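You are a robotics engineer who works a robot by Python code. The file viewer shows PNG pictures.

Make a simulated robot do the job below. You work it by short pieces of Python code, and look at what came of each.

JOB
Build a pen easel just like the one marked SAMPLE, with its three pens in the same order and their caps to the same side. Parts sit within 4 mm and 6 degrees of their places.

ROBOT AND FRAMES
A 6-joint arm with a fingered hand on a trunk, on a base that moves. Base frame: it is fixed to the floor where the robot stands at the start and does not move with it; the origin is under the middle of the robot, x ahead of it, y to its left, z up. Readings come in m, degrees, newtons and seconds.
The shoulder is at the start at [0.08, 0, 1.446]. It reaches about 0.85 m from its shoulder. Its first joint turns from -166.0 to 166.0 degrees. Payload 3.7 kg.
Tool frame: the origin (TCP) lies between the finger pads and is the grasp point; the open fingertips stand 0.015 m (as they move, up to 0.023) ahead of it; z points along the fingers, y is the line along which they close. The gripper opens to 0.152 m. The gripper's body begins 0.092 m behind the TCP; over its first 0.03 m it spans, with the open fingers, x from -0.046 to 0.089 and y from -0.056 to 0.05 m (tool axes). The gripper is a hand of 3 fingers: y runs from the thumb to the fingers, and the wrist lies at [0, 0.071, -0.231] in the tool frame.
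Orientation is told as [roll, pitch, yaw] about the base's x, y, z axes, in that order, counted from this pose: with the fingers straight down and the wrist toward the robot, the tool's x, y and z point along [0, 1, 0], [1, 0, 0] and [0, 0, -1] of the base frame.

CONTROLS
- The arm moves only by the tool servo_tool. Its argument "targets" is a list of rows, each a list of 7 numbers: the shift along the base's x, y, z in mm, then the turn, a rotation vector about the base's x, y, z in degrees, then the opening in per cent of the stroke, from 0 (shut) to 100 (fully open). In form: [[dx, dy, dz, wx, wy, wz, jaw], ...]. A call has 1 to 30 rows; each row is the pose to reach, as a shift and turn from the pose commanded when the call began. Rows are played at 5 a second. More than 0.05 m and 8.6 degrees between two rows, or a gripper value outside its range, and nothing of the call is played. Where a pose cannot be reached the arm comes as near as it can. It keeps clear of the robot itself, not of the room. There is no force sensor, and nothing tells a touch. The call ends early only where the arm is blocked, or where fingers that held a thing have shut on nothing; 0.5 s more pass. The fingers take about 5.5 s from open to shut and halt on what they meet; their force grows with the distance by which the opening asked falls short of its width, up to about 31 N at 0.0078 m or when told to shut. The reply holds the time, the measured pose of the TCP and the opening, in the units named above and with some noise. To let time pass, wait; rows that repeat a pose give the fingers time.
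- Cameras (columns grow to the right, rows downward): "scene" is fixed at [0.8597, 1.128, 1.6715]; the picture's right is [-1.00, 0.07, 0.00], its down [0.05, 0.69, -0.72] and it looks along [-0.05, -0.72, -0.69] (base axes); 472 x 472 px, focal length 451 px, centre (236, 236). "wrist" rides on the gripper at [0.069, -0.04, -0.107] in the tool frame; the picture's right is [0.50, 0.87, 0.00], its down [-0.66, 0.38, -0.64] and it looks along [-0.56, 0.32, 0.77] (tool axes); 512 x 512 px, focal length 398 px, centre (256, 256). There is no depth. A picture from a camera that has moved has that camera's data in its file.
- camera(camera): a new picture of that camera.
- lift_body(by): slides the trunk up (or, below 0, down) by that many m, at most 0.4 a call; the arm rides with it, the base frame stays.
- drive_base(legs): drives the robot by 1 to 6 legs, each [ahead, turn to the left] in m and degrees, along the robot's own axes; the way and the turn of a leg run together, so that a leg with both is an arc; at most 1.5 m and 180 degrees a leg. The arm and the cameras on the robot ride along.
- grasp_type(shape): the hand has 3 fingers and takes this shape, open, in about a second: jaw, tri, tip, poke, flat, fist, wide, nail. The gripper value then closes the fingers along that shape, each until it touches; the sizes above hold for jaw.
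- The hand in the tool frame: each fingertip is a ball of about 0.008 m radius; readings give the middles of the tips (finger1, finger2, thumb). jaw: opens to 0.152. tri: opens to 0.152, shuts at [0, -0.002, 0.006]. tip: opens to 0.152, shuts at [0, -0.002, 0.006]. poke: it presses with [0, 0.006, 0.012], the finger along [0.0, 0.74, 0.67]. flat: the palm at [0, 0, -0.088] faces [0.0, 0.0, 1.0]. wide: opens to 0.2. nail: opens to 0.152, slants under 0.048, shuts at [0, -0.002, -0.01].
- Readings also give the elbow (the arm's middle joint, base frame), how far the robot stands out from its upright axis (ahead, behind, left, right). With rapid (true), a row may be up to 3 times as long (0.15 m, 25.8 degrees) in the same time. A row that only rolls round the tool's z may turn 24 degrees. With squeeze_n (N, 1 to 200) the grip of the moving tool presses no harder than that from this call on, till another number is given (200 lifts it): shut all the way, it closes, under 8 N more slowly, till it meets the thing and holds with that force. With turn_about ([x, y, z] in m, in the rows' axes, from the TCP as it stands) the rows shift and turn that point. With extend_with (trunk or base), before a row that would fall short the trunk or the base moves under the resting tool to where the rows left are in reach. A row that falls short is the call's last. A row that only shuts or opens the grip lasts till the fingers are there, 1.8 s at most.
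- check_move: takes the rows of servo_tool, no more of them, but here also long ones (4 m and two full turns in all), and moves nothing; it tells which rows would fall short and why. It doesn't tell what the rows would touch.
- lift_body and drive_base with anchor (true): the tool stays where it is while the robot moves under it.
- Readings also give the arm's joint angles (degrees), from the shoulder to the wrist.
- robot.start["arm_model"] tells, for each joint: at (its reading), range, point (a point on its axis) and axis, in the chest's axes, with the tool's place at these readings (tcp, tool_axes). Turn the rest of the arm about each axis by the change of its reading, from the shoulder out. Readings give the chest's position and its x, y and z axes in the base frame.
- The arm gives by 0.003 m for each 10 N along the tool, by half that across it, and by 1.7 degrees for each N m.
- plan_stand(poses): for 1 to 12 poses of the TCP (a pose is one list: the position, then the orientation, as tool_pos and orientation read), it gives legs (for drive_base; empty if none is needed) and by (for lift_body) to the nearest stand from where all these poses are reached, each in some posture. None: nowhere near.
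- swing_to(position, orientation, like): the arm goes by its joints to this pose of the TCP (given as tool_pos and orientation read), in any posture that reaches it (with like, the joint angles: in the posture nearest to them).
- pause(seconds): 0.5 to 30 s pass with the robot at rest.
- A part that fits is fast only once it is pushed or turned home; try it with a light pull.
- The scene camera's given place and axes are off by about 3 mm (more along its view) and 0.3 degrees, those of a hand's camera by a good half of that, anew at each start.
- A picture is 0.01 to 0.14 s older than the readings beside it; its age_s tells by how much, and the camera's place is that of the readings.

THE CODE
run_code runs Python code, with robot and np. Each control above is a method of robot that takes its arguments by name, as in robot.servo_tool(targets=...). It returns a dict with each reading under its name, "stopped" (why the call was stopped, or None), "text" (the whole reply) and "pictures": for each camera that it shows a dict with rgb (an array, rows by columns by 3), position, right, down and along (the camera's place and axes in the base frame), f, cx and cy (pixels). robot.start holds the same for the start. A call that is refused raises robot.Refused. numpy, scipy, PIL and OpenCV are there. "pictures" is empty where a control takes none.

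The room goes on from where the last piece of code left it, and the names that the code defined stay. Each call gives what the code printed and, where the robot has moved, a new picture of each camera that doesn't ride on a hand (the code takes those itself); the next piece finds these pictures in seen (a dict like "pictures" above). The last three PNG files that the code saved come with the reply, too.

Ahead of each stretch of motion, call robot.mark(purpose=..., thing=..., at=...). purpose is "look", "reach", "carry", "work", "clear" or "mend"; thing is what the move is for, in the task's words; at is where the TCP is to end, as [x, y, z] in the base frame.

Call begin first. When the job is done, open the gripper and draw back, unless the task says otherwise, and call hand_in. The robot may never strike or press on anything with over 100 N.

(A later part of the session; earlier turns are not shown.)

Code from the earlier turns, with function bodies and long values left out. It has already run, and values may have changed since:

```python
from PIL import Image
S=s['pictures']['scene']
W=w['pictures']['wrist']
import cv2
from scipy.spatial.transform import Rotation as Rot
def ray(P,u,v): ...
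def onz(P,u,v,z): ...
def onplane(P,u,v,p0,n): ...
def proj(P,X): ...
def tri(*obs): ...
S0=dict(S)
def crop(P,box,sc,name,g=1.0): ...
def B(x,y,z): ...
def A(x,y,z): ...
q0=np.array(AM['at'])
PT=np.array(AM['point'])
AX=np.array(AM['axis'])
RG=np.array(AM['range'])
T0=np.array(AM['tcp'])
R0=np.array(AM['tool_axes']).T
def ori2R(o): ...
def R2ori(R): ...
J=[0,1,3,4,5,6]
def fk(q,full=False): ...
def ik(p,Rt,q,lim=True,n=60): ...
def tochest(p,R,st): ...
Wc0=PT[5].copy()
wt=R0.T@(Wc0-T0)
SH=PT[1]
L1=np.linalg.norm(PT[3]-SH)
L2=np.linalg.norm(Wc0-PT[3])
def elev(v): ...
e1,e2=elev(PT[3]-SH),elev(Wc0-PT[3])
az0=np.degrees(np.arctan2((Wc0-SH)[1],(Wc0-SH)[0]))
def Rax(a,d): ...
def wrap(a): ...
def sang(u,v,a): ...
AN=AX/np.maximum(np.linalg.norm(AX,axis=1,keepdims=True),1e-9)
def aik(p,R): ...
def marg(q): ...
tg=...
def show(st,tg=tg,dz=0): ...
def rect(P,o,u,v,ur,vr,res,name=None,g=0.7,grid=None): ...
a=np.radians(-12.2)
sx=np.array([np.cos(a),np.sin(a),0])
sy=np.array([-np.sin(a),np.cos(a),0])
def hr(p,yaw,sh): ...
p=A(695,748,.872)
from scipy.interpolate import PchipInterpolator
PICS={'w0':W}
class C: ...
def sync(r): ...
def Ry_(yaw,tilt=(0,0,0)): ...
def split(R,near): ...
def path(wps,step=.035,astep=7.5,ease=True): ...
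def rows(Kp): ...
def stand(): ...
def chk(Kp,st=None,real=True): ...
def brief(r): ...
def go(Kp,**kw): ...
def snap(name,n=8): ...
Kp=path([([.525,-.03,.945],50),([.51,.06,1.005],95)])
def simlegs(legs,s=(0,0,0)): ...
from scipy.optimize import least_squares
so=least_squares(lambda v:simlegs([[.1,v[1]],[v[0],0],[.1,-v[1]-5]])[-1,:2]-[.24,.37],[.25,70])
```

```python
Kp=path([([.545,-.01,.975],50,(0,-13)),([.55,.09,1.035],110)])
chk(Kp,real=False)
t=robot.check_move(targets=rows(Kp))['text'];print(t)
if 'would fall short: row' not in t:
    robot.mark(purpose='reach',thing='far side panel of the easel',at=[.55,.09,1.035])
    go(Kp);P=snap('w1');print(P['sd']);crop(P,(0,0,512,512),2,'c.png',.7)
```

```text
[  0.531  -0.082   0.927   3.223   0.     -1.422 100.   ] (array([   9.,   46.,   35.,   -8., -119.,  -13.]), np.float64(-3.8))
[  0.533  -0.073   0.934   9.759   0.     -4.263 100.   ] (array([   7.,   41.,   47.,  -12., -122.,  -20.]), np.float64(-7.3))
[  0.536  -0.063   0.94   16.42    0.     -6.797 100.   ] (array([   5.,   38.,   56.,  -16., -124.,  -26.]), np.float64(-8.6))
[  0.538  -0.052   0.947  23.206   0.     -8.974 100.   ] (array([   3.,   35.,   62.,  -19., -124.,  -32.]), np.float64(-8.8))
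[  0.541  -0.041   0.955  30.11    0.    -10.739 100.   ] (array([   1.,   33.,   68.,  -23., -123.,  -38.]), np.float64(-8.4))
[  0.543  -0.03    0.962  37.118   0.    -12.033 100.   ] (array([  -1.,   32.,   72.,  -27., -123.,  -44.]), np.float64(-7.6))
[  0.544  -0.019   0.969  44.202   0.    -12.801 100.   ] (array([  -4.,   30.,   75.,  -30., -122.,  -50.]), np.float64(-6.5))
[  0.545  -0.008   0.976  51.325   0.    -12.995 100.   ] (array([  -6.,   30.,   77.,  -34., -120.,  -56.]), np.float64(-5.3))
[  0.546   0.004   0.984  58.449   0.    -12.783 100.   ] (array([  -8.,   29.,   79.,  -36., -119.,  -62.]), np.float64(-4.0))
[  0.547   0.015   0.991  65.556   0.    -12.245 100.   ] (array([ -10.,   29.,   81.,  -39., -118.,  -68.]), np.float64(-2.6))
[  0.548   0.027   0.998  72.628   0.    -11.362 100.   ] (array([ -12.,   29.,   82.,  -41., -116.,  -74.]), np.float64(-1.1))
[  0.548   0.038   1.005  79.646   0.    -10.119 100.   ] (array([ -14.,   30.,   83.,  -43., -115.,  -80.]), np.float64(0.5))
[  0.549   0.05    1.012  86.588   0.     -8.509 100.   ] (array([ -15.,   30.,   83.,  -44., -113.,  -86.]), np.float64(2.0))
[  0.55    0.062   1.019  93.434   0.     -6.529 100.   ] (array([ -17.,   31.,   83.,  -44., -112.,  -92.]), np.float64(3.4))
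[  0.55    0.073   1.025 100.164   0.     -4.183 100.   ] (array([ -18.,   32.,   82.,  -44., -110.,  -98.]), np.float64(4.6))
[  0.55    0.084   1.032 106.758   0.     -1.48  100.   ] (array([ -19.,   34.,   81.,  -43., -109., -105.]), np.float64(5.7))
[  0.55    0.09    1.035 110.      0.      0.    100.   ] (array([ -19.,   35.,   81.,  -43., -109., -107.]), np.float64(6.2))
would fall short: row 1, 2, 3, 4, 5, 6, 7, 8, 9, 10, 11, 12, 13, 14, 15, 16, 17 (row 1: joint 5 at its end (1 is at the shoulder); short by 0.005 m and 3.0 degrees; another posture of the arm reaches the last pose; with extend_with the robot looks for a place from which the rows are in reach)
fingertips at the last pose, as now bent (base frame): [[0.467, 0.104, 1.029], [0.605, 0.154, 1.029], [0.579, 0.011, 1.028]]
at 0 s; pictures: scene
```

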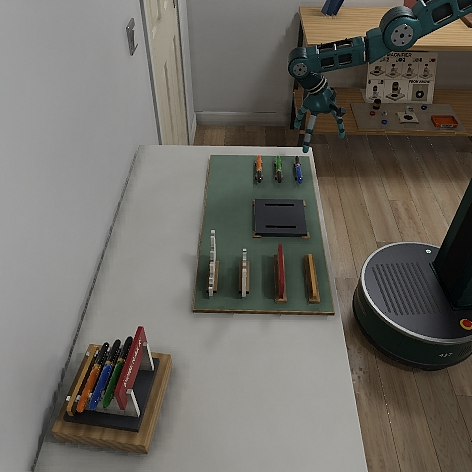

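```python
def q_of(p,R,st=None):
    so=aik(*tochest(p,R,st or stand())); return so[0] if so else None
def jpath(wps,step=.035,astep=7.5,st=None):
    st=st or stand(); Rz=Rot.from_euler('z',st[2],degrees=True).as_matrix(); o=np.array([st[0],st[1],st[3]])
    Q=[np.r_[q_of(C.p,C.R,st),C.jaw]]
    for w in wps:
        w=list(w)+[None]*(4-len(w)); tl=(0,0,0) if w[2] is None else (w[2][0],w[2][1],0)
        Q.append(np.r_[q_of(np.array(w[0]),Ry_(w[1],tl),st),Q[-1][7] if w[3] is None else w[3]]); last=np.r_[w[0],w[1],tl[:2],Q[-1][7]]
    Q=np.array(Q);t=np.r_[0,np.cumsum(np.linalg.norm(np.diff(Q[:,:7],axis=0),axis=1)+1e-3)]
    f=PchipInterpolator(t,Q);K=[];y=C.yaw
    for q in f(np.linspace(0,t[-1],200)):
        p,R=fk(q[:7]);y,tl=split(Rz@R,y);K.append(np.r_[Rz@p+o,y,tl[:2],q[7]])
    K=np.array(K);D=np.diff(K,axis=0)
    s=np.r_[0,np.cumsum(np.maximum(np.linalg.norm(D[:,:3],axis=1)/step,np.linalg.norm(D[:,3:6],axis=1)/astep)+1e-9)]
    n=max(1,int(np.ceil(s[-1])));w=np.r_[.5,np.ones(n-1),.5];u=np.cumsum(w)/w.sum()*s[-1]
    out=np.stack([np.interp(u,s,K[:,i]) for i in range(7)],1);out[-1]=last
    return out
def ok(Kp):
    t=robot.check_move(targets=rows(Kp))['text']
    if 'would fall short: row' in t: print(t);return False
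    return True
Kp=jpath([([.55,.09,1.035],110)])
chk(Kp)
if ok(Kp) and Kp[:,2].min()>.915:
    robot.mark(purpose='reach',thing='far side panel of the easel',at=[.55,.09,1.035])
    go(Kp);P=snap('w1');print(P['sd']);crop(P,(0,0,512,512),2,'c.png',.7)
```

```text
[  0.536  -0.081   0.925   3.302   0.619  -1.011 100.   ] (array([   9.,   50.,   26.,   -8., -114.,  -13.]), np.float64(0.7))
[  0.547  -0.069   0.928   9.98    1.936  -2.928 100.   ] (array([   7.,   49.,   29.,  -10., -114.,  -19.]), np.float64(1.1))
[  0.557  -0.056   0.932  16.75    3.308  -4.443 100.   ] (array([   5.,   48.,   33.,  -12., -114.,  -24.]), np.float64(1.4))
[  0.566  -0.043   0.937  23.599   4.67   -5.559 100.   ] (array([   4.,   47.,   36.,  -14., -113.,  -30.]), np.float64(1.7))
[  0.572  -0.029   0.942  30.514   5.961  -6.286 100.   ] (array([   2.,   46.,   39.,  -16., -113.,  -36.]), np.float64(2.1))
[  0.577  -0.015   0.948  37.481   7.118  -6.648 100.   ] (array([   0.,   45.,   43.,  -18., -113.,  -42.]), np.float64(2.4))
[  0.581  -0.002   0.954  44.486   8.082  -6.675 100.   ] (array([  -1.,   44.,   46.,  -21., -112.,  -47.]), np.float64(2.7))
[  0.583   0.011   0.961  51.517   8.799  -6.406 100.   ] (array([  -3.,   43.,   49.,  -23., -112.,  -53.]), np.float64(3.1))
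[  0.584   0.024   0.968  58.557   9.22   -5.889 100.   ] (array([  -5.,   42.,   53.,  -25., -112.,  -59.]), np.float64(3.4))
[  0.583   0.036   0.975  65.592   9.302  -5.177 100.   ] (array([  -7.,   41.,   56.,  -27., -111.,  -65.]), np.float64(3.8))
[  0.581   0.047   0.983  72.607   9.01   -4.328 100.   ] (array([  -9.,   40.,   60.,  -29., -111.,  -72.]), np.float64(4.1))
[  0.578   0.057   0.991  79.584   8.317  -3.404 100.   ] (array([ -10.,   39.,   64.,  -32., -111.,  -78.]), np.float64(4.5))
[  0.573   0.066   1.     86.505   7.207  -2.47  100.   ] (array([ -12.,   38.,   67.,  -34., -110.,  -84.]), np.float64(4.9))
[  0.568   0.075   1.009  93.351   5.67   -1.588 100.   ] (array([ -14.,   37.,   71.,  -37., -110.,  -91.]), np.float64(5.2))
[  0.561   0.082   1.019 100.102   3.709  -0.82  100.   ] (array([ -16.,   36.,   75.,  -39., -109.,  -97.]), np.float64(5.6))
[  0.554   0.088   1.029 106.736   1.336  -0.223 100.   ] (array([ -18.,   35.,   79.,  -41., -109., -104.]), np.float64(6.0))
[  0.55    0.09    1.035 110.      0.      0.    100.   ] (array([ -19.,   35.,   81.,  -43., -109., -107.]), np.float64(6.2))
every row is in reach
fingertips at the last pose, as now bent (base frame): [[0.467, 0.104, 1.029], [0.605, 0.154, 1.029], [0.579, 0.011, 1.028]]
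t 3.9 stop None pos [0.5495, 0.0898, 1.0336] ori [0.0, -0.3, 109.9] gap 0.1519 q [-19.1, 34.4, 0.0, 81.2, -42.5, -108.9, -107.5] chest [0.0001, -0.0011, 1.4459]
  tips [[0.0739, 0.0421, 0.0063], [-0.0733, 0.0424, 0.005], [0.0003, -0.0832, 0.0058]]
  err mm [-0.5 -0.2 -1.4]
[0. 0. 0.]
at 4 s; pictures: scene, c.png
```

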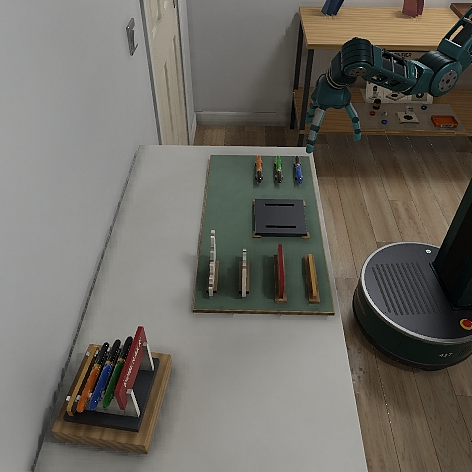

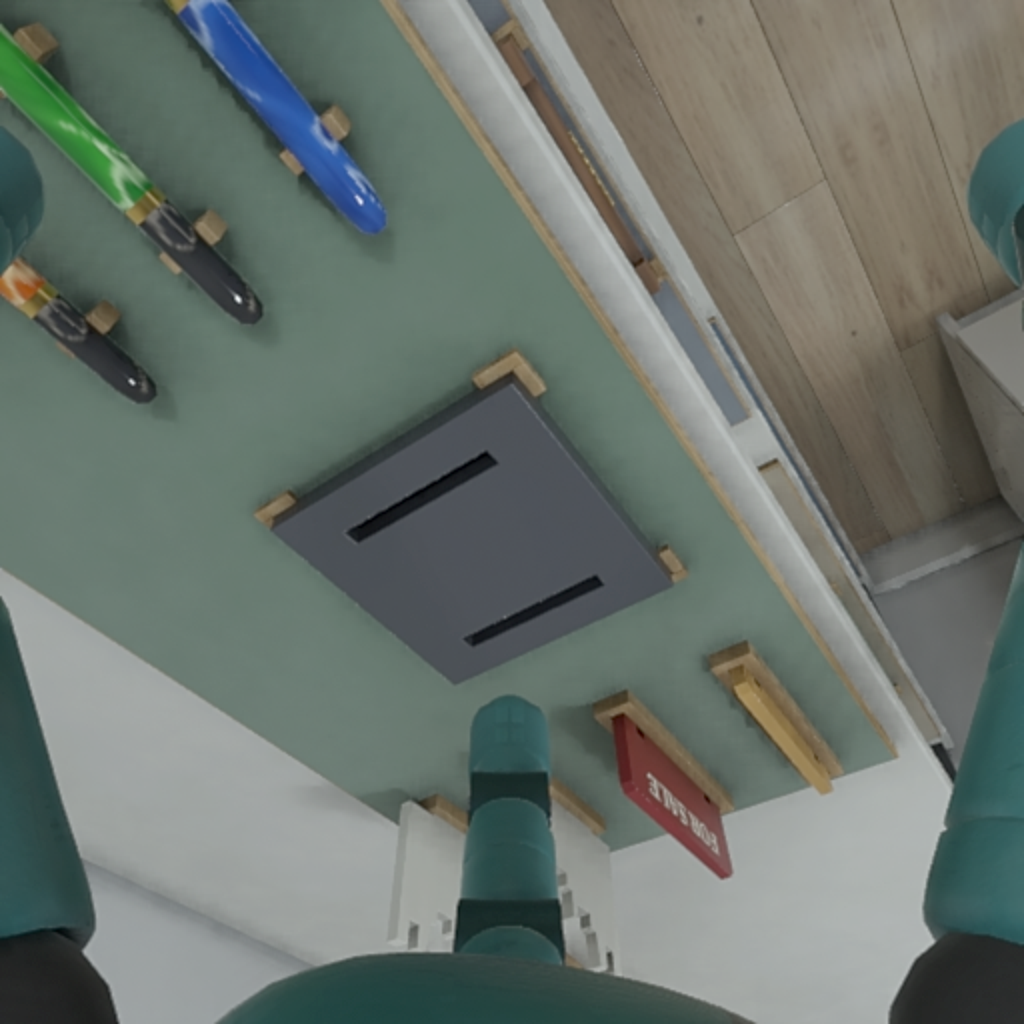

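```python
W1=PICS['w1']
print('cab',onz(W1,470,158,0),onz(W1,500,247,0),onz(W1,512,147,0))
def Sb(x,y): return (S,190+x/7,190+y/7)
for w,s_ in [((513,383),(790,70)),((271,530),(455,65)),((455,684),(457,298)),((674,584),(820,308)),((897,756),(1010,852))]:
    print(tri((W1,w[0]/2,w[1]/2),Sb(*s_)))
crop(W1,(120,165,350,350),4.5,'a.png',.6)
im=Image.fromarray((255*(W1['rgb']/255.)**.8).astype(np.uint8)).crop((180,310,440,500)).resize((1040,760),Image.BICUBIC).rotate(180);im.save('b.png')
print({k:W1[k] for k in('position','right','down','along')})
print(C.r['stands out'],C.r['robot x, y, heading'])
```

```text
cab [0.3506 0.8949 0.    ] [0.4005 1.3199 0.    ] [0.2385 0.9419 0.    ]
(array([0.6041, 0.1581, 0.863 ]), [1.57, 1.57])
(array([0.7388, 0.1454, 0.8642]), [2.48, 2.48])
(array([0.7515, 0.2834, 0.8654]), [1.64, 1.64])
(array([0.6173, 0.2971, 0.8635]), [1.07, 1.07])
(array([0.5988, 0.5373, 0.8509]), [0.64, 0.64])
{'position': array([0.499 , 0.0287, 1.1414]), 'right': array([-0.765 ,  0.644 ,  0.0036]), 'down': array([0.4936, 0.5827, 0.6457]), 'along': array([ 0.4137,  0.4958, -0.7636])}
[0.618, 0.268, 0.304, 0.304] [-0.0014, -0.0006, 0.1]
at 4 s; pictures: a.png, b.png
```

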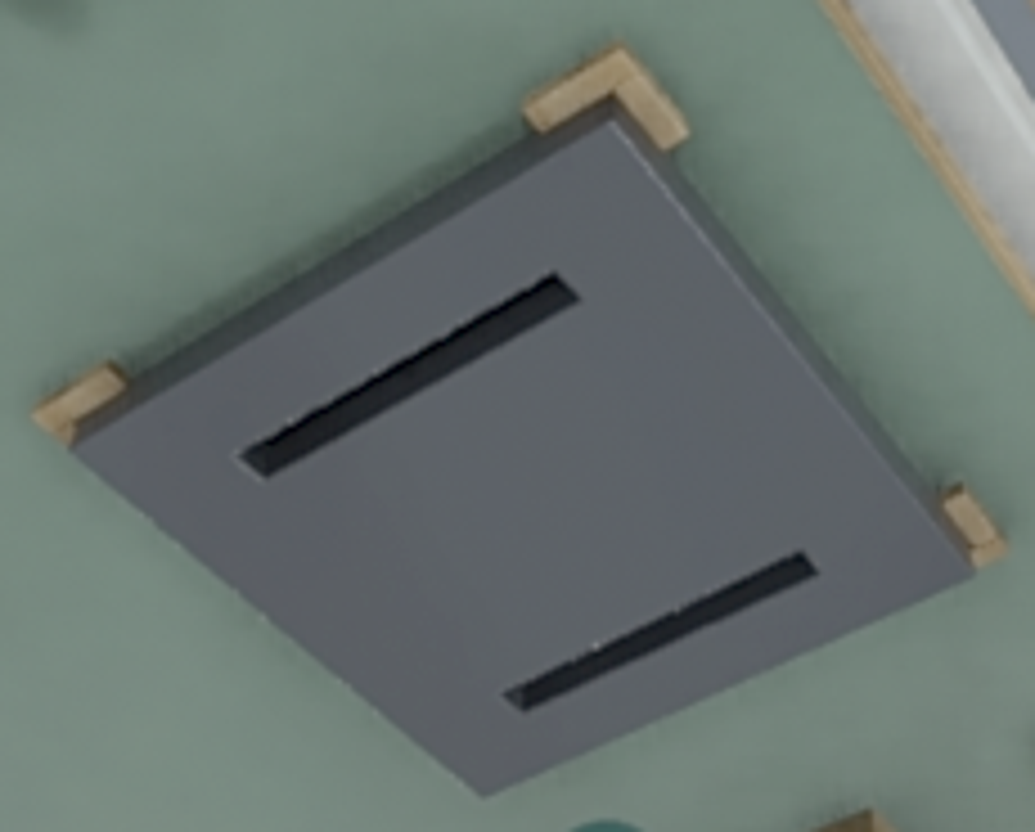

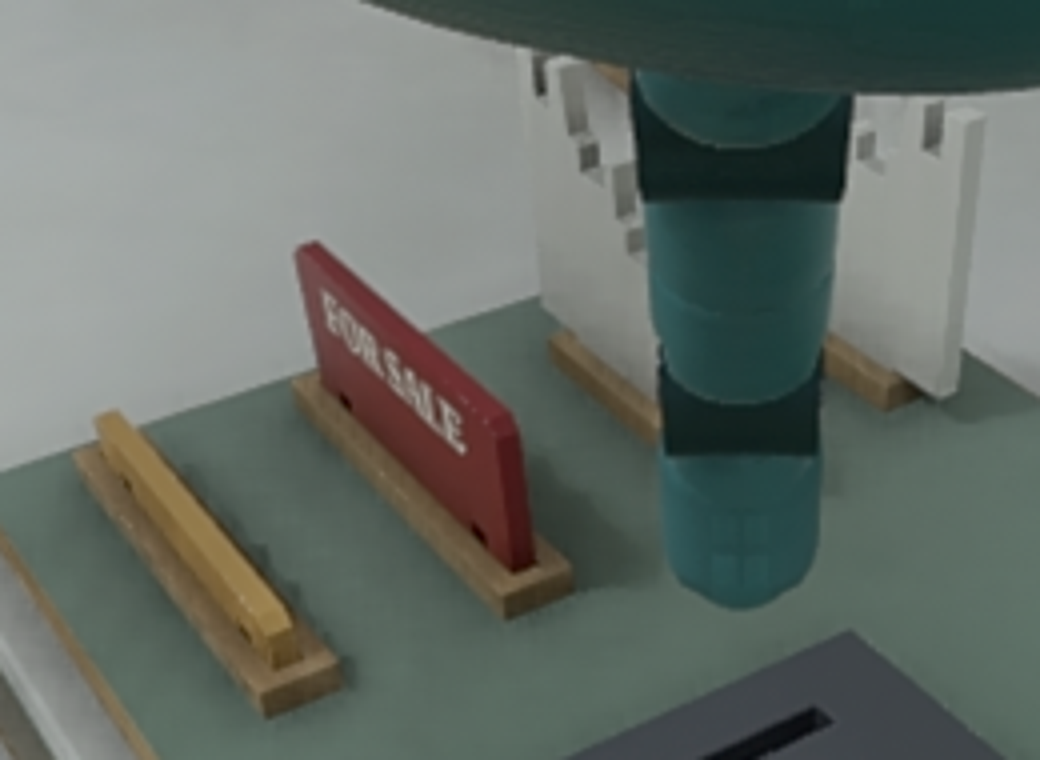

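```python
o,d1=ray(W1,272,0);_,d2=ray(W1,432,277);print('shelf corner',onplane(W,236,39,o,np.cross(d1,d2)))
robot.mark(purpose='reach',thing='far side panel of the easel',at=[.785,.46,1.035])
r=robot.drive_base(legs=[[0,58]],anchor=True);sync(r);brief(r);print(r['robot x, y, heading'],r['stands out'])
if not r['stopped']:
    r=robot.drive_base(legs=[[.25,0]]);sync(r);brief(r);print(r['robot x, y, heading'],r['stands out'])
    P=snap('w2');crop(P,(0,0,512,512),2,'c.png',.7)
```

```text
shelf corner [ 0.5088 -0.0795  0.7185]
t 12.7 stop None pos [0.5511, 0.0867, 1.0352] ori [0.1, -0.5, 109.9] gap 0.1519 q [47.8, 37.7, 0.0, 74.7, -39.8, -101.1, -112.0] chest [0.0001, -0.0012, 1.4459]
  tips [[0.0739, 0.0421, 0.0063], [-0.0733, 0.0424, 0.005], [0.0003, -0.0832, 0.0058]]
[-0.0003, -0.0002, 57.8] [0.471, 0.268, 0.304, 0.499]
t 14.7 stop None pos [0.6875, 0.3023, 1.0364] ori [-0.1, -0.5, 109.7] gap 0.1519 q [47.8, 37.8, 0.0, 74.6, -39.8, -101.1, -112.0] chest [0.1377, 0.2158, 1.4461]
  tips [[0.0739, 0.0421, 0.0063], [-0.0733, 0.0424, 0.005], [0.0003, -0.0832, 0.0058]]
[0.1361, 0.2153, 57.6] [0.468, 0.268, 0.304, 0.499]
at 15 s; pictures: scene, c.png
```

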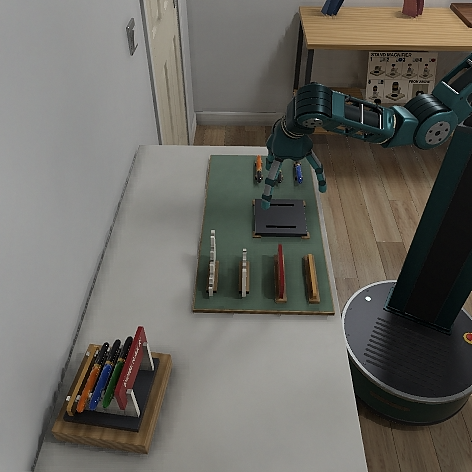

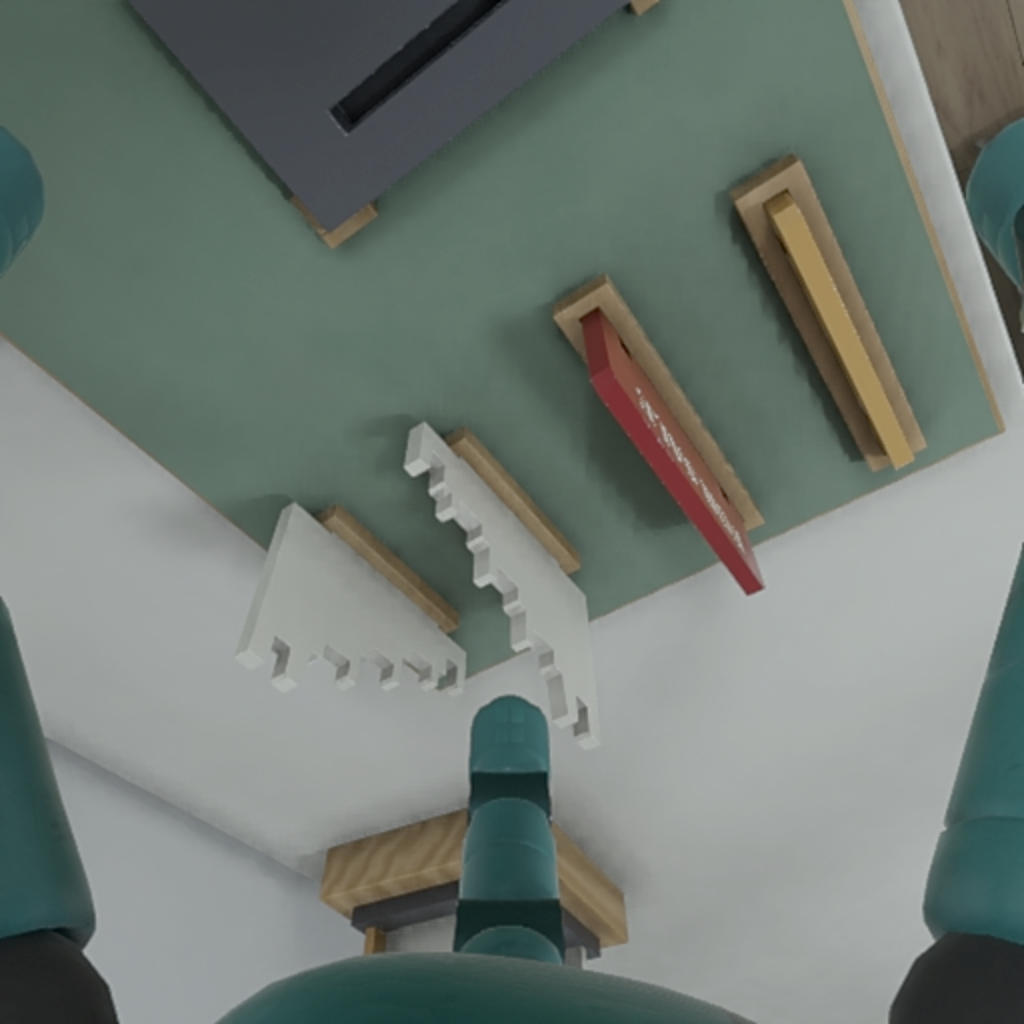

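```python
W2=PICS['w2']
th=np.radians(-5.5);EX=np.array([np.cos(th),np.sin(th),0]);EY=np.array([-np.sin(th),np.cos(th),0]);EZ=np.array([0,0,1.]);RM=np.array([EX,EY,EZ]).T
OM=np.array([.678,.221,.85])
def toM(X): return (np.asarray(X)-OM)@RM*1000
def frM(x): return OM+np.asarray(x,float)@RM.T/1000
for n,a_,b_ in [('basec',(455,684),(328,232)),('matc',(897,756),(1005,431)),('red top',(729,875),(763,588)),('yel',(832,790),(914,460)),('s1 foot',(411,800),(293,502)),('s1 top',(388,940),(236,656)),('hold2',(606,830),(581,567))]:
    X,e=tri((W1,a_[0]/2,a_[1]/2),(W2,b_[0]/2,b_[1]/2));print(n,X,toM(X),e)
for p in ([0.8577,0.468,0.862],[0.8813,0.4664,0.862],[0.807,0.4716,0.862],[0.7838,0.4745,0.862],[0.7272,0.5081,0.862],[0.7016,0.5099,0.862],[0.6524,0.5142,0.862],[0.6281,0.5159,0.862]):print(toM(p))
crop(W2,(105,195,315,385),5,'a.png',1.3)
rect(W2,frM([163,0,0]),EY,EZ,(.13,.31),(0,.13),.00018,'b.png',1.3,.01);
```

```text
basec [0.7501 0.2808 0.8683] [66.0451 66.4046 18.2702] [0.6, 0.6]
matc [0.5975 0.5338 0.854 ] [-110.1209  303.6551    4.0361] [1.6, 1.6]
red top [0.7086 0.4891 0.9126] [  4.7213 269.7543  62.6259] [1.67, 1.67]
yel [0.6343 0.4983 0.8796] [-70.1118 271.8777  29.572 ] [1.29, 1.29]
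s1 foot [0.8556 0.3524 0.8668] [164.1992 147.8556  16.7892] [0.44, 0.44]
s1 top [0.8632 0.3528 0.9507] [171.7016 148.9346 100.7409] [0.74, 0.74]
hold2 [0.7839 0.4711 0.8642] [ 81.4777 259.1288  14.2191] [1.04, 1.04]
[155.1988 263.0863  12.    ]
[178.8435 263.7557  12.    ]
[104.3872 261.8104  12.    ]
[ 81.016  262.4734  12.    ]
[ 21.4562 290.4939  12.    ]
[ -4.1985 289.8319  12.    ]
[-53.5841 289.3965  12.    ]
[-77.9352 288.7596  12.    ]
at 15 s; pictures: a.png, b.png
```

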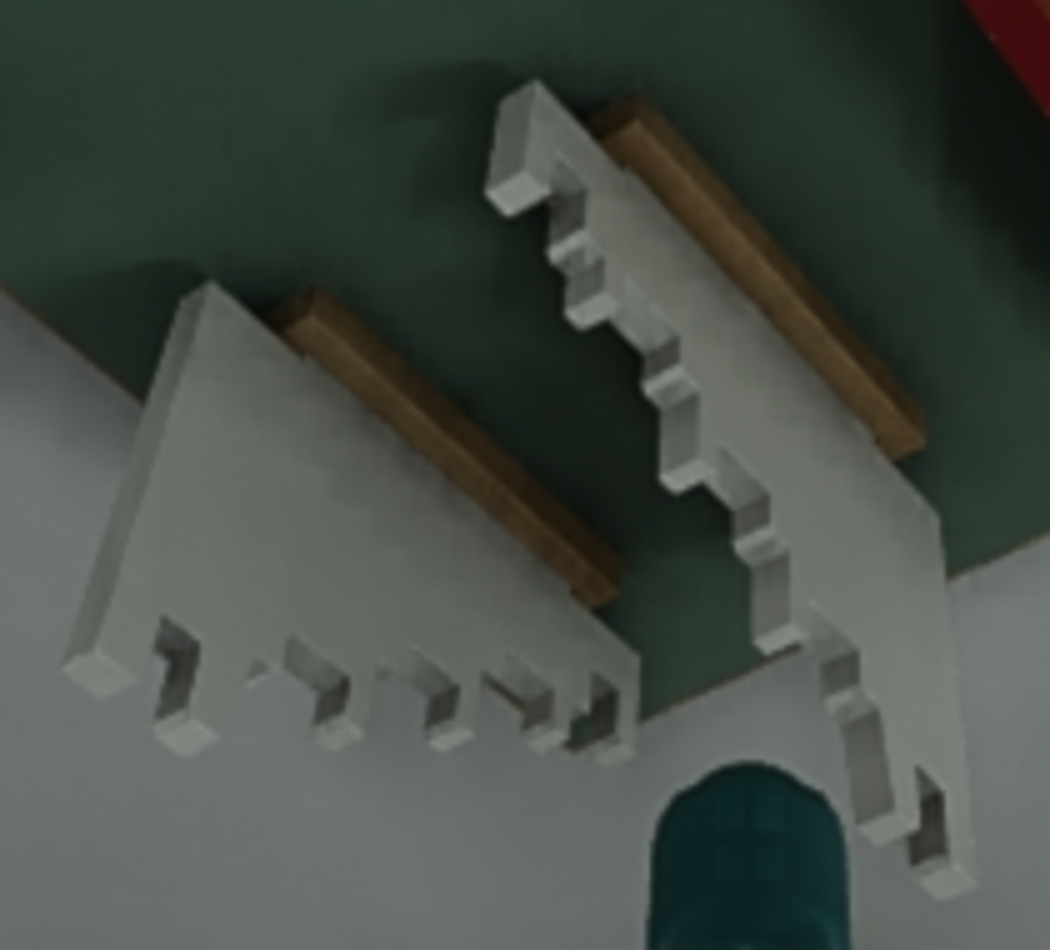

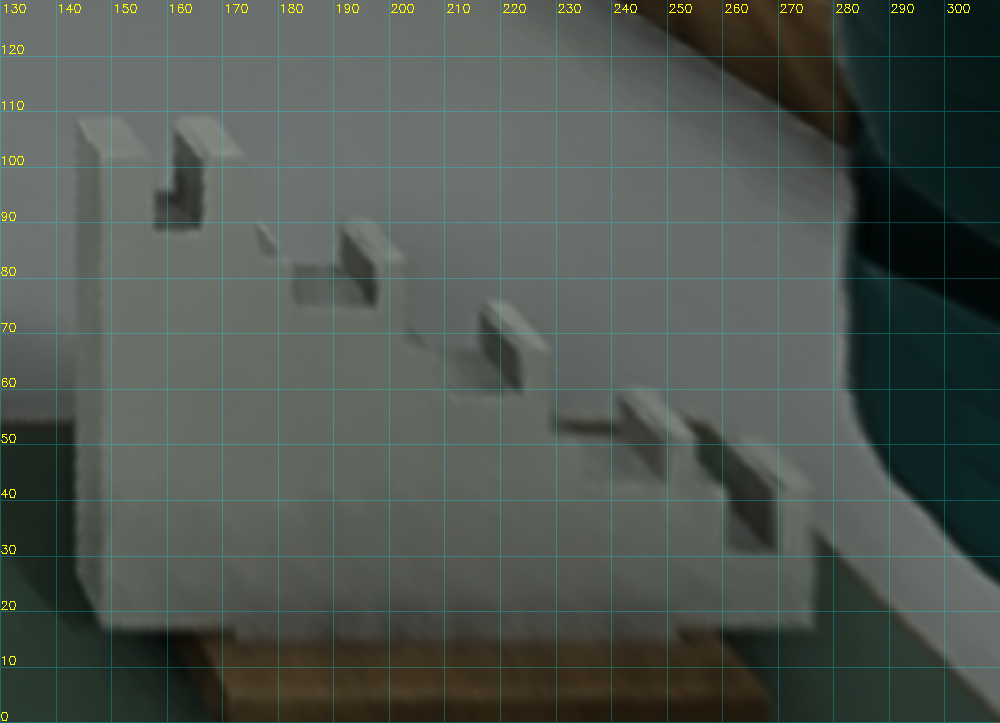

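```python
def hr2(pm,yaw,sh,dz=(0,40),tilt=(0,0,0),q3=24):
    ok_=[]
    for h in np.arange(1.25,1.481,.01):
        g=True
        for d in dz:
            so=[q for q in aik(*tochest(frM(np.array(pm)+[0,0,d]),Ry_(yaw-5.5,RM@np.array(tilt)),[sh[0]-.08,sh[1],0,h]))[:1] if marg(q)>0.5 and q[3]>q3]
            g&=bool(so)
        if g: ok_.append(h)
    return '%.2f-%.2f'%(min(ok_),max(ok_)) if ok_ else '    -    '
jobs=[('s1 180',[167,210,51],180,(0,0,0)),('R 90',[0,-45,51],90,(0,0,0)),('s2 60',[92,215,51],60,(0,0,0)),('s2 60 t10',[92,215,51],60,(10,0,0)),('s2 60 t-10',[92,215,51],60,(-10,0,0)),('L150',[0,45,51],150,(0,0,0)),('L150 t',[0,45,51],150,(0,10,0)),
('yel120',[-66,212,28],120,(0,0,0)),('yelP',[52,0,43],120,(0,0,0)),('red120',[8,212,55],120,(0,0,0)),('redP',[-50,0,122],120,(0,0,0)),('org60',[53,-210,22],60,(0,0,0)),('grn60',[-7,-210,22],60,(0,0,0)),('blu120',[-67,-210,22],120,(0,0,0)),('org-120',[53,-210,22],-120,(0,0,0)),('grn-120',[-7,-210,22],-120,(0,0,0)),('blu-120',[-67,-210,22],-120,(0,0,0)),
('orgP-120',[30,0,55],-120,(0,0,0)),('grnP-120',[-22,0,87],-120,(0,0,0)),('orgP60',[30,0,55],60,(0,0,0)),('grnP60',[-22,0,87],60,(0,0,0))]
shs=[(.305,.32),(.31,.35),(.315,.37),(.32,.39),(.32,.42)]
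print(' '*10,shs)
for n,pm,y,t in jobs: print('%10s'%n,'    '.join(hr2(pm,y,sh,tilt=t) for sh in shs))
```

```text
[(0.305, 0.32), (0.31, 0.35), (0.315, 0.37), (0.32, 0.39), (0.32, 0.42)]
    s1 180 1.25-1.47    1.25-1.48    1.25-1.48    1.35-1.48        -    
      R 90 1.35-1.48    1.33-1.48    1.32-1.48    1.31-1.48    1.29-1.48
     s2 60     -            -            -            -            -    
 s2 60 t10     -            -        1.45-1.45    1.45-1.46    1.45-1.46
s2 60 t-10     -            -            -            -            -    
      L150 1.26-1.48    1.26-1.48    1.26-1.48    1.26-1.48    1.28-1.48
    L150 t 1.30-1.48    1.29-1.48    1.29-1.48    1.29-1.48    1.34-1.48
    yel120 1.40-1.48    1.38-1.48    1.38-1.48    1.37-1.48    1.35-1.48
      yelP 1.25-1.48    1.25-1.48    1.25-1.48    1.25-1.48    1.25-1.48
    red120 1.37-1.48    1.36-1.48    1.36-1.48    1.35-1.48    1.34-1.48
      redP 1.39-1.48    1.37-1.48    1.37-1.48    1.36-1.48    1.35-1.48
     org60 1.27-1.41    1.25-1.40    1.25-1.38    1.25-1.37    1.25-1.33
     grn60 1.31-1.48    1.28-1.47    1.26-1.46    1.25-1.45    1.25-1.42
    blu120 1.25-1.48    1.25-1.48    1.25-1.48    1.25-1.48    1.29-1.48
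   org-120 1.29-1.41    1.28-1.37    1.27-1.35    1.26-1.32    1.25-1.25
   grn-120 1.36-1.47    1.35-1.44    1.35-1.42    1.34-1.40    1.31-1.35
   blu-120 1.41-1.48    1.41-1.48    1.40-1.48    1.40-1.46    1.38-1.42
  orgP-120 1.33-1.48    1.34-1.48    1.35-1.48    1.35-1.48    1.36-1.48
  grnP-120 1.39-1.48    1.41-1.48    1.42-1.48    1.42-1.48    1.43-1.48
    orgP60 1.47-1.48    1.46-1.48    1.45-1.48    1.44-1.48    1.42-1.48
    grnP60     -            -            -            -        1.47-1.48
at 15 s; pictures: none, as the robot has not moved
```

```python
for t in (15,20,25,30):
    print('s2',t,'    '.join(hr2([92,215,51],60,sh,tilt=(t,0,0)) for sh in shs))
    print('L ',t,'    '.join(hr2([0,45,51],150,sh,tilt=(0,t,0)) for sh in shs))
for t in (-30,-20,-10,10,20,30):
    print(t,np.round(aik(*tochest(frM([92,215,51]),Ry_(174.5,RM@np.array([t,0,0])),[.235,.37,0,1.446]))[0]),np.round(aik(*tochest(frM([167,215,51]),Ry_(174.5,RM@np.array([t,0,0])),[.235,.37,0,1.446]))[0]))
```

```text
s2 15     -        1.44-1.44    1.44-1.45    1.45-1.46    1.44-1.47
L  15 1.31-1.48    1.31-1.48    1.31-1.48    1.30-1.48    1.36-1.48
s2 20 1.43-1.43    1.44-1.45    1.44-1.46    1.44-1.47    1.44-1.47
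L  20 1.33-1.48    1.32-1.48    1.32-1.48    1.32-1.48    1.37-1.48
s2 25 1.43-1.44    1.43-1.45    1.44-1.46    1.44-1.47    1.44-1.47
L  25 1.34-1.48    1.33-1.48    1.33-1.48    1.33-1.48    1.38-1.48
s2 30 1.42-1.44    1.43-1.45    1.43-1.46    1.43-1.47    1.43-1.46
L  30 1.35-1.48    1.34-1.48    1.34-1.48    1.34-1.48    1.39-1.48
Traceback (most recent call last):
  File "code14", line 6, in <module>
    print(t,np.round(aik(*tochest(frM([92,215,51]),Ry_(174.5,RM@np.array([t,0,0])),[.235,.37,0,1.446]))[0]),np.round(aik(*tochest(frM([167,215,51]),Ry_(174.5,RM@np.array([t,0,0])),[.235,.37,0,1.446]))[0]))
                                                                                                                     ~~~~~~~~~~~~~~~~~~~~~~~~~~~~~~~~~~~~~~~~~~~~~~~~~~~~~~~~~~~~~~~~~~~~~~~~~~~~~~~~~~~^^^
IndexError: list index out of range
at 15 s; pictures: none, as the robot has not moved
```

```python
shs=[(.33,.33),(.33,.37),(.34,.33),(.34,.37),(.35,.33),(.35,.37)]
jobs+=[('s2 60 t15',[92,215,51],60,(15,0,0)),('grnP-120t+',[-22,0,87],-120,(0,15,0)),('grnP-120t-',[-22,0,87],-120,(0,-15,0)),('redP-120',[-50,0,122],-120,(0,0,0)),('redP-180',[-50,0,122],-180,(0,0,0)),('red-120',[8,212,55],-120,(0,0,0))]
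print(' '*10,shs)
for n,pm,y,t in jobs: print('%10s'%n,'    '.join(hr2(pm,y,sh,dz=(0,30),tilt=t) for sh in shs))
# base front edge and shelf edge
print(toM([0.5171,-0.1446,0.8377]),toM([0.6155,0.8637,0.838]),toM([.1361,.2153,0]))
for z in (.2,.3,.4,.5): print(z,toM(onz(W,236,39,z)),toM(onz(W,260,0,z)),toM(onz(W1,272,0,z)),toM(onz(W1,355,152,z)))
print(toM(onz(W,243,3,0)),toM(onz(W,243,3,.15)))
```

```text
[(0.33, 0.33), (0.33, 0.37), (0.34, 0.33), (0.34, 0.37), (0.35, 0.33), (0.35, 0.37)]
    s1 180 1.25-1.48    1.25-1.48    1.25-1.48    1.25-1.48    1.25-1.48    1.25-1.48
      R 90 1.34-1.48    1.32-1.48    1.35-1.48    1.32-1.48    1.35-1.48    1.32-1.48
     s2 60     -            -            -        1.46-1.46        -        1.47-1.47
 s2 60 t10 1.45-1.46    1.45-1.47    1.46-1.47    1.46-1.48    1.47-1.48    1.47-1.48
s2 60 t-10     -            -            -            -            -            -    
      L150 1.27-1.48    1.26-1.48    1.27-1.48    1.26-1.48    1.27-1.48    1.27-1.48
    L150 t 1.30-1.48    1.29-1.48    1.30-1.48    1.29-1.48    1.31-1.48    1.30-1.48
    yel120 1.40-1.48    1.37-1.48    1.40-1.48    1.38-1.48    1.41-1.48    1.38-1.48
      yelP 1.25-1.48    1.25-1.48    1.26-1.48    1.25-1.48    1.27-1.48    1.25-1.48
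    red120 1.37-1.48    1.36-1.48    1.38-1.48    1.36-1.48    1.39-1.48    1.37-1.48
      redP 1.38-1.48    1.36-1.48    1.38-1.48    1.36-1.48    1.38-1.48    1.37-1.48
     org60 1.27-1.44    1.25-1.40    1.27-1.45    1.25-1.42    1.28-1.46    1.25-1.43
     grn60 1.30-1.48    1.26-1.48    1.30-1.48    1.26-1.48    1.30-1.48    1.26-1.48
    blu120 1.25-1.48    1.25-1.48    1.25-1.48    1.26-1.48    1.25-1.48    1.29-1.48
   org-120 1.30-1.42    1.28-1.37    1.32-1.43    1.29-1.38    1.33-1.44    1.31-1.39
   grn-120 1.37-1.48    1.35-1.44    1.38-1.48    1.36-1.44    1.38-1.48    1.37-1.45
   blu-120 1.42-1.48    1.40-1.48    1.42-1.48    1.41-1.48    1.43-1.48    1.42-1.48
  orgP-120 1.34-1.48    1.35-1.48    1.34-1.48    1.36-1.48    1.35-1.48    1.36-1.48
  grnP-120 1.40-1.48    1.42-1.48    1.41-1.48    1.42-1.48    1.41-1.48    1.43-1.48
    orgP60 1.47-1.48    1.45-1.48    1.47-1.48    1.45-1.48    1.48-1.48    1.45-1.48
    grnP60     -            -            -            -            -            -    
 s2 60 t15 1.45-1.47    1.45-1.48    1.46-1.48    1.46-1.48    1.47-1.48    1.47-1.48
grnP-120t+ 1.45-1.48    1.46-1.48    1.45-1.48    1.46-1.48    1.46-1.48    1.47-1.48
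grnP-120t- 1.33-1.48    1.35-1.48    1.34-1.48    1.36-1.48    1.34-1.48    1.37-1.48
  redP-120 1.45-1.48    1.47-1.48    1.46-1.48    1.47-1.48    1.46-1.48    1.48-1.48
  redP-180 1.35-1.48    1.34-1.48    1.35-1.48    1.35-1.48    1.35-1.48    1.35-1.48
   red-120 1.27-1.48    1.28-1.48    1.27-1.48    1.28-1.48    1.28-1.48    1.29-1.48
[-125.118  -379.3384  -12.3   ] [-123.8123  633.7508  -12.    ] [-538.8589  -57.6126 -850.    ]
0.2 [ -97.4727 -414.576  -650.    ] [ -97.1699 -338.3529 -650.    ] [-119.2212  -87.1422 -650.    ] [-113.8724  307.2355 -650.    ]
0.3 [-105.6082 -395.4404 -550.    ] [-105.3418 -328.3919 -550.    ] [-123.5258 -100.041  -550.    ] [-118.7452  252.4441 -550.    ]
0.4 [-113.7436 -376.3048 -450.    ] [-113.5137 -318.4309 -450.    ] [-127.8304 -112.9397 -450.    ] [-123.618   197.6526 -450.    ]
0.5 [-121.8791 -357.1691 -350.    ] [-121.6856 -308.47   -350.    ] [-132.135  -125.8385 -350.    ] [-128.4908  142.8612 -350.    ]
[-108.0736 -384.6094 -850.    ] [-116.3664 -365.8358 -700.    ]
at 15 s; pictures: none, as the robot has not moved
```

```python
robot.mark(purpose='reach',thing='far side panel of the easel',at=[.782,.45,1.036])
r=robot.drive_base(legs=[[.172,0]]);sync(r);brief(r);print(r['robot x, y, heading'],r['stands out'])
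if not r['stopped']:
    P=snap('w3')
    r=robot.drive_base(legs=[[.025,-58]],anchor=True);sync(r);brief(r);print(r['robot x, y, heading'],r['stands out'])
    P=snap('w4');crop(P,(0,0,512,512),2,'c.png',.7)
```

```text
t 16.4 stop None pos [0.7795, 0.4484, 1.0357] ori [-0.1, -0.5, 109.9] gap 0.1519 q [47.8, 37.8, 0.0, 74.6, -39.8, -101.1, -112.0] chest [0.228, 0.3603, 1.4475]
  tips [[0.0739, 0.0421, 0.0063], [-0.0733, 0.0424, 0.005], [0.0003, -0.0832, 0.0058]]
[0.2302, 0.3641, 57.8] [0.468, 0.268, 0.304, 0.499]
t 25.0 stop None pos [0.7786, 0.4642, 1.0332] ori [0.3, -0.3, 111.3] gap 0.1519 q [-18.6, 30.6, 0.0, 88.1, -43.0, -110.9, -110.6] chest [0.2499, 0.3755, 1.4454]
  tips [[0.0739, 0.0421, 0.0063], [-0.0733, 0.0424, 0.005], [0.0003, -0.0832, 0.0058]]
[0.2483, 0.3783, 0.9] [0.596, 0.268, 0.304, 0.304]
at 25 s; pictures: scene, c.png
```

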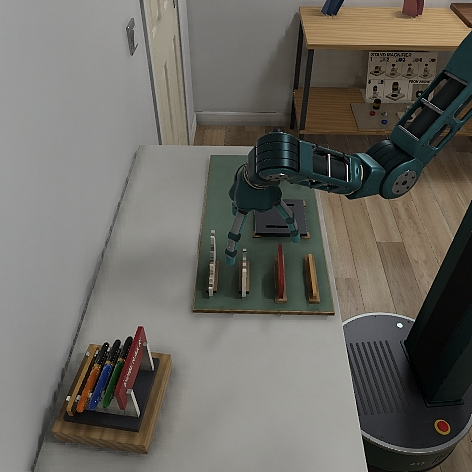

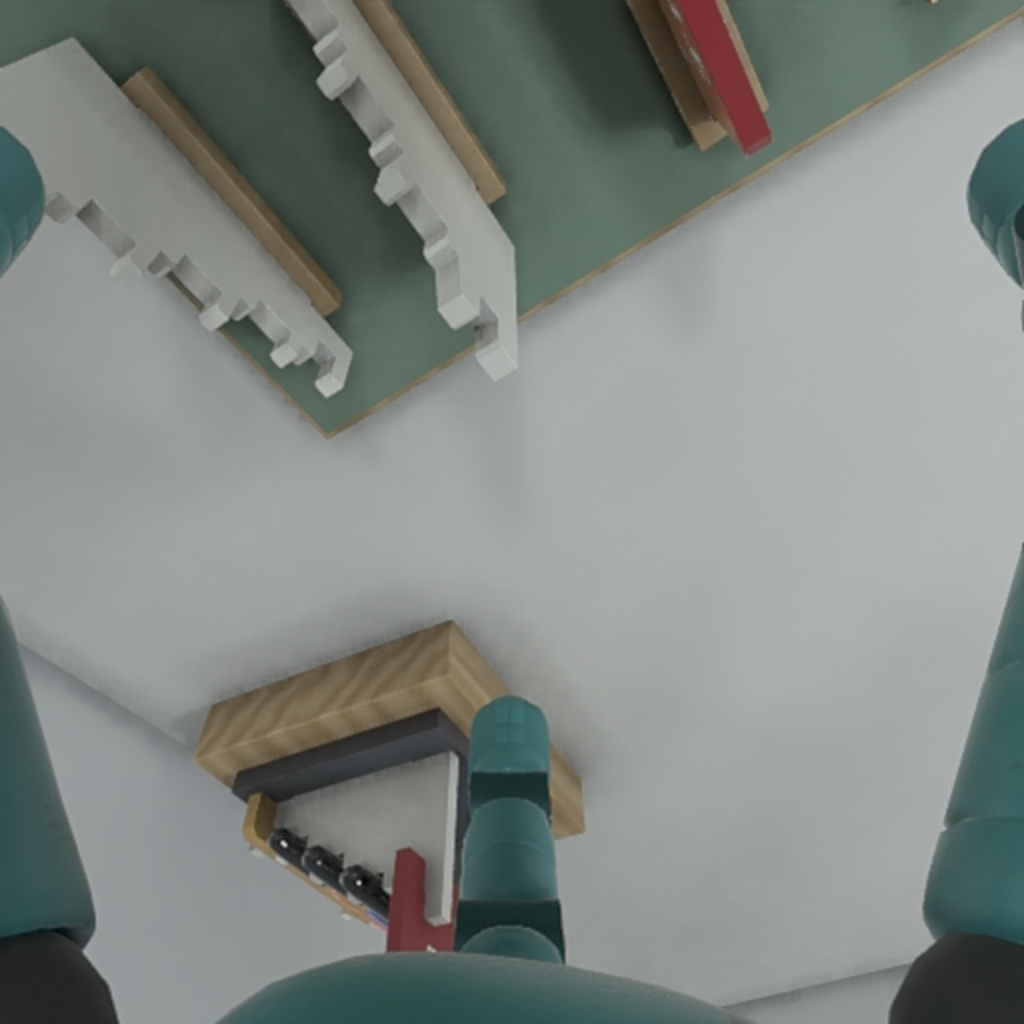

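```python
W3=PICS['w3'];W4=PICS['w4']
def camR(P):
    M=np.array([P['right'],P['down'],P['along']]).T;u,_,vt=np.linalg.svd(M);return u@vt
a=np.radians(40.1);c30,s30=np.cos(np.pi/6),.5
RC=np.array([[s30,c30,0],[-c30*np.cos(a),s30*np.cos(a),-np.sin(a)],[-c30*np.sin(a),s30*np.sin(a),np.cos(a)]]).T;TC=np.array([.0693,-.04,-.1072])
def tool(P):
    R=camR(P)@RC.T;return np.array(P['position'])-R@TC,R
for k,P in PICS.items():
    p,R=tool(P);print(k,p,R2ori(R),P.get('r',robot.start)['tool_pos'],P.get('r',robot.start)['orientation'])
im=Image.fromarray((255*(W4['rgb']/255.)**.7).astype(np.uint8)).crop((90,320,260,490)).resize((1020,1020),Image.BICUBIC).rotate(180);im.save('a.png')
rect(W3,frM([163,0,0]),EY,EZ,(.13,.31),(0,.13),.00018,'b.png',1.0,.01);
crop(W3,(0,0,512,512),2,'c.png',.8)
```

```text
w0 [ 0.5292 -0.0869  0.9236] [ 0.0063 -0.0081  0.0049] [0.5294, -0.0873, 0.9233] [0.0, 0.1, 0.0]
w1 [0.5504 0.0903 1.0344] [  0.0025  -0.2388 109.9089] [0.5495, 0.0898, 1.0336] [0.0, -0.3, 109.9]
w2 [0.6862 0.3029 1.0355] [  0.0039  -0.5761 109.7259] [0.6875, 0.3023, 1.0364] [-0.1, -0.5, 109.7]
w3 [0.7781 0.4491 1.0344] [ -0.1681  -0.4545 109.887 ] [0.7795, 0.4484, 1.0357] [-0.1, -0.5, 109.9]
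w4 [0.778  0.464  1.0331] [  0.331   -0.3917 111.3207] [0.7786, 0.4642, 1.0332] [0.3, -0.3, 111.3]
at 25 s; pictures: a.png, b.png, c.png
```

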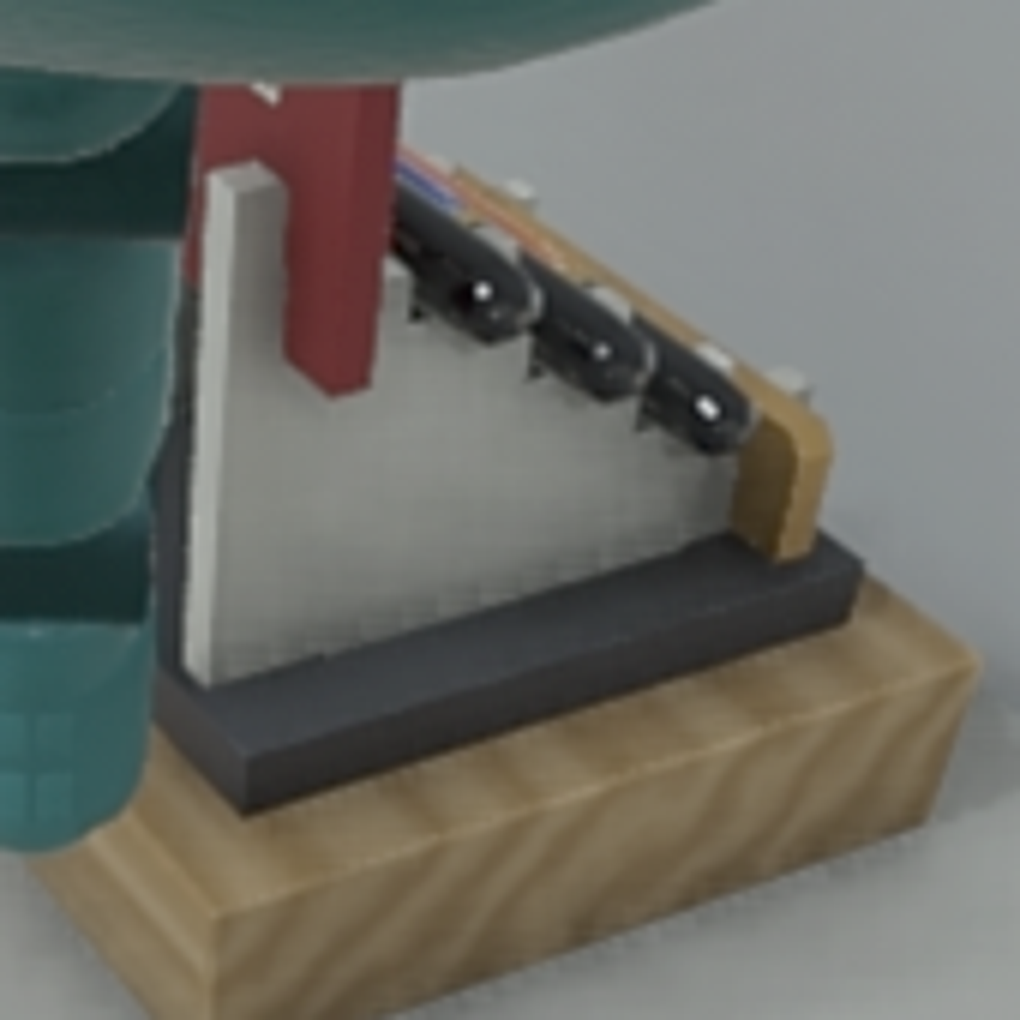

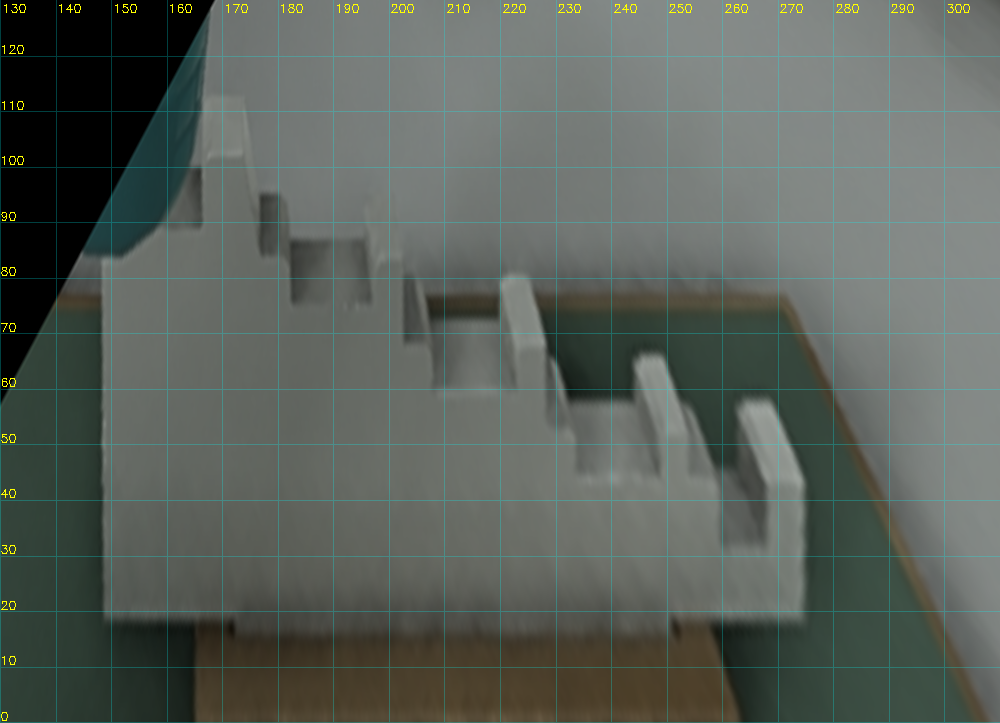

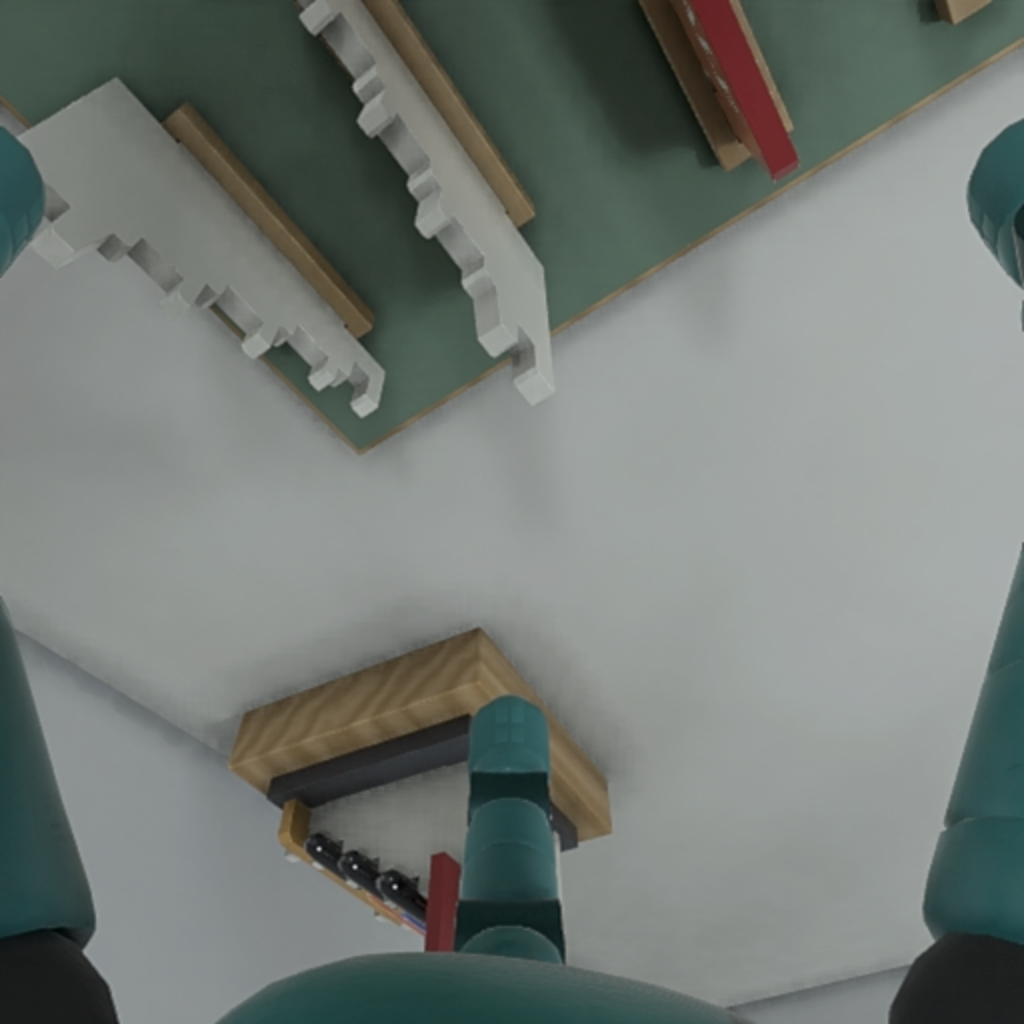

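```python
C.p,C.R=tool(W4);C.yaw=111
Kp=path([(frM([163,210,132]),174.5,None,42)])
chk(np.array([Kp[-1],np.r_[frM([163,210,52]),174.5,0,0,42]]),real=False)
def rep(P):
    p,R=tool(P);y,t=split(R,C.yaw);print('tool M',toM(p),'yaw',round(y,2),'tilt',t[:2],'err',(p-C.p)@RM*1000)
if ok(Kp):
    robot.mark(purpose='reach',thing='far side panel of the easel',at=frM([163,210,52]).tolist())
    go(Kp);P=snap('w5');rep(P);crop(P,(0,0,512,512),2,'c.png',.8)
```

```text
[  0.86    0.414   0.982 174.5     0.      0.     42.   ] (array([  -4.,   30.,   77.,   -7.,  -68., -169.]), np.float64(3.0))
[  0.86    0.414   0.902 174.5     0.      0.     42.   ] (array([  -4.,   30.,   60.,   -9.,  -51., -166.]), np.float64(5.8))
t 27.6 stop None pos [0.86, 0.4144, 0.9823] ori [0.0, 0.0, 174.6] gap 0.0565 q [-4.5, 30.2, 0.0, 77.0, -7.5, -67.9, -168.8] chest [0.2499, 0.3756, 1.4454]
  tips [[0.0262, 0.0147, 0.0032], [-0.0259, 0.0154, 0.0032], [0.0005, -0.0331, 0.0041]]
  err mm [-0.3772 -0.0103  0.3   ]
tool M [162.7481 211.8173 132.9274] yaw 174.64 tilt [ 0.0578 -0.0794] err [-0.2519  1.8173  0.9274]
at 28 s; pictures: scene, c.png
```

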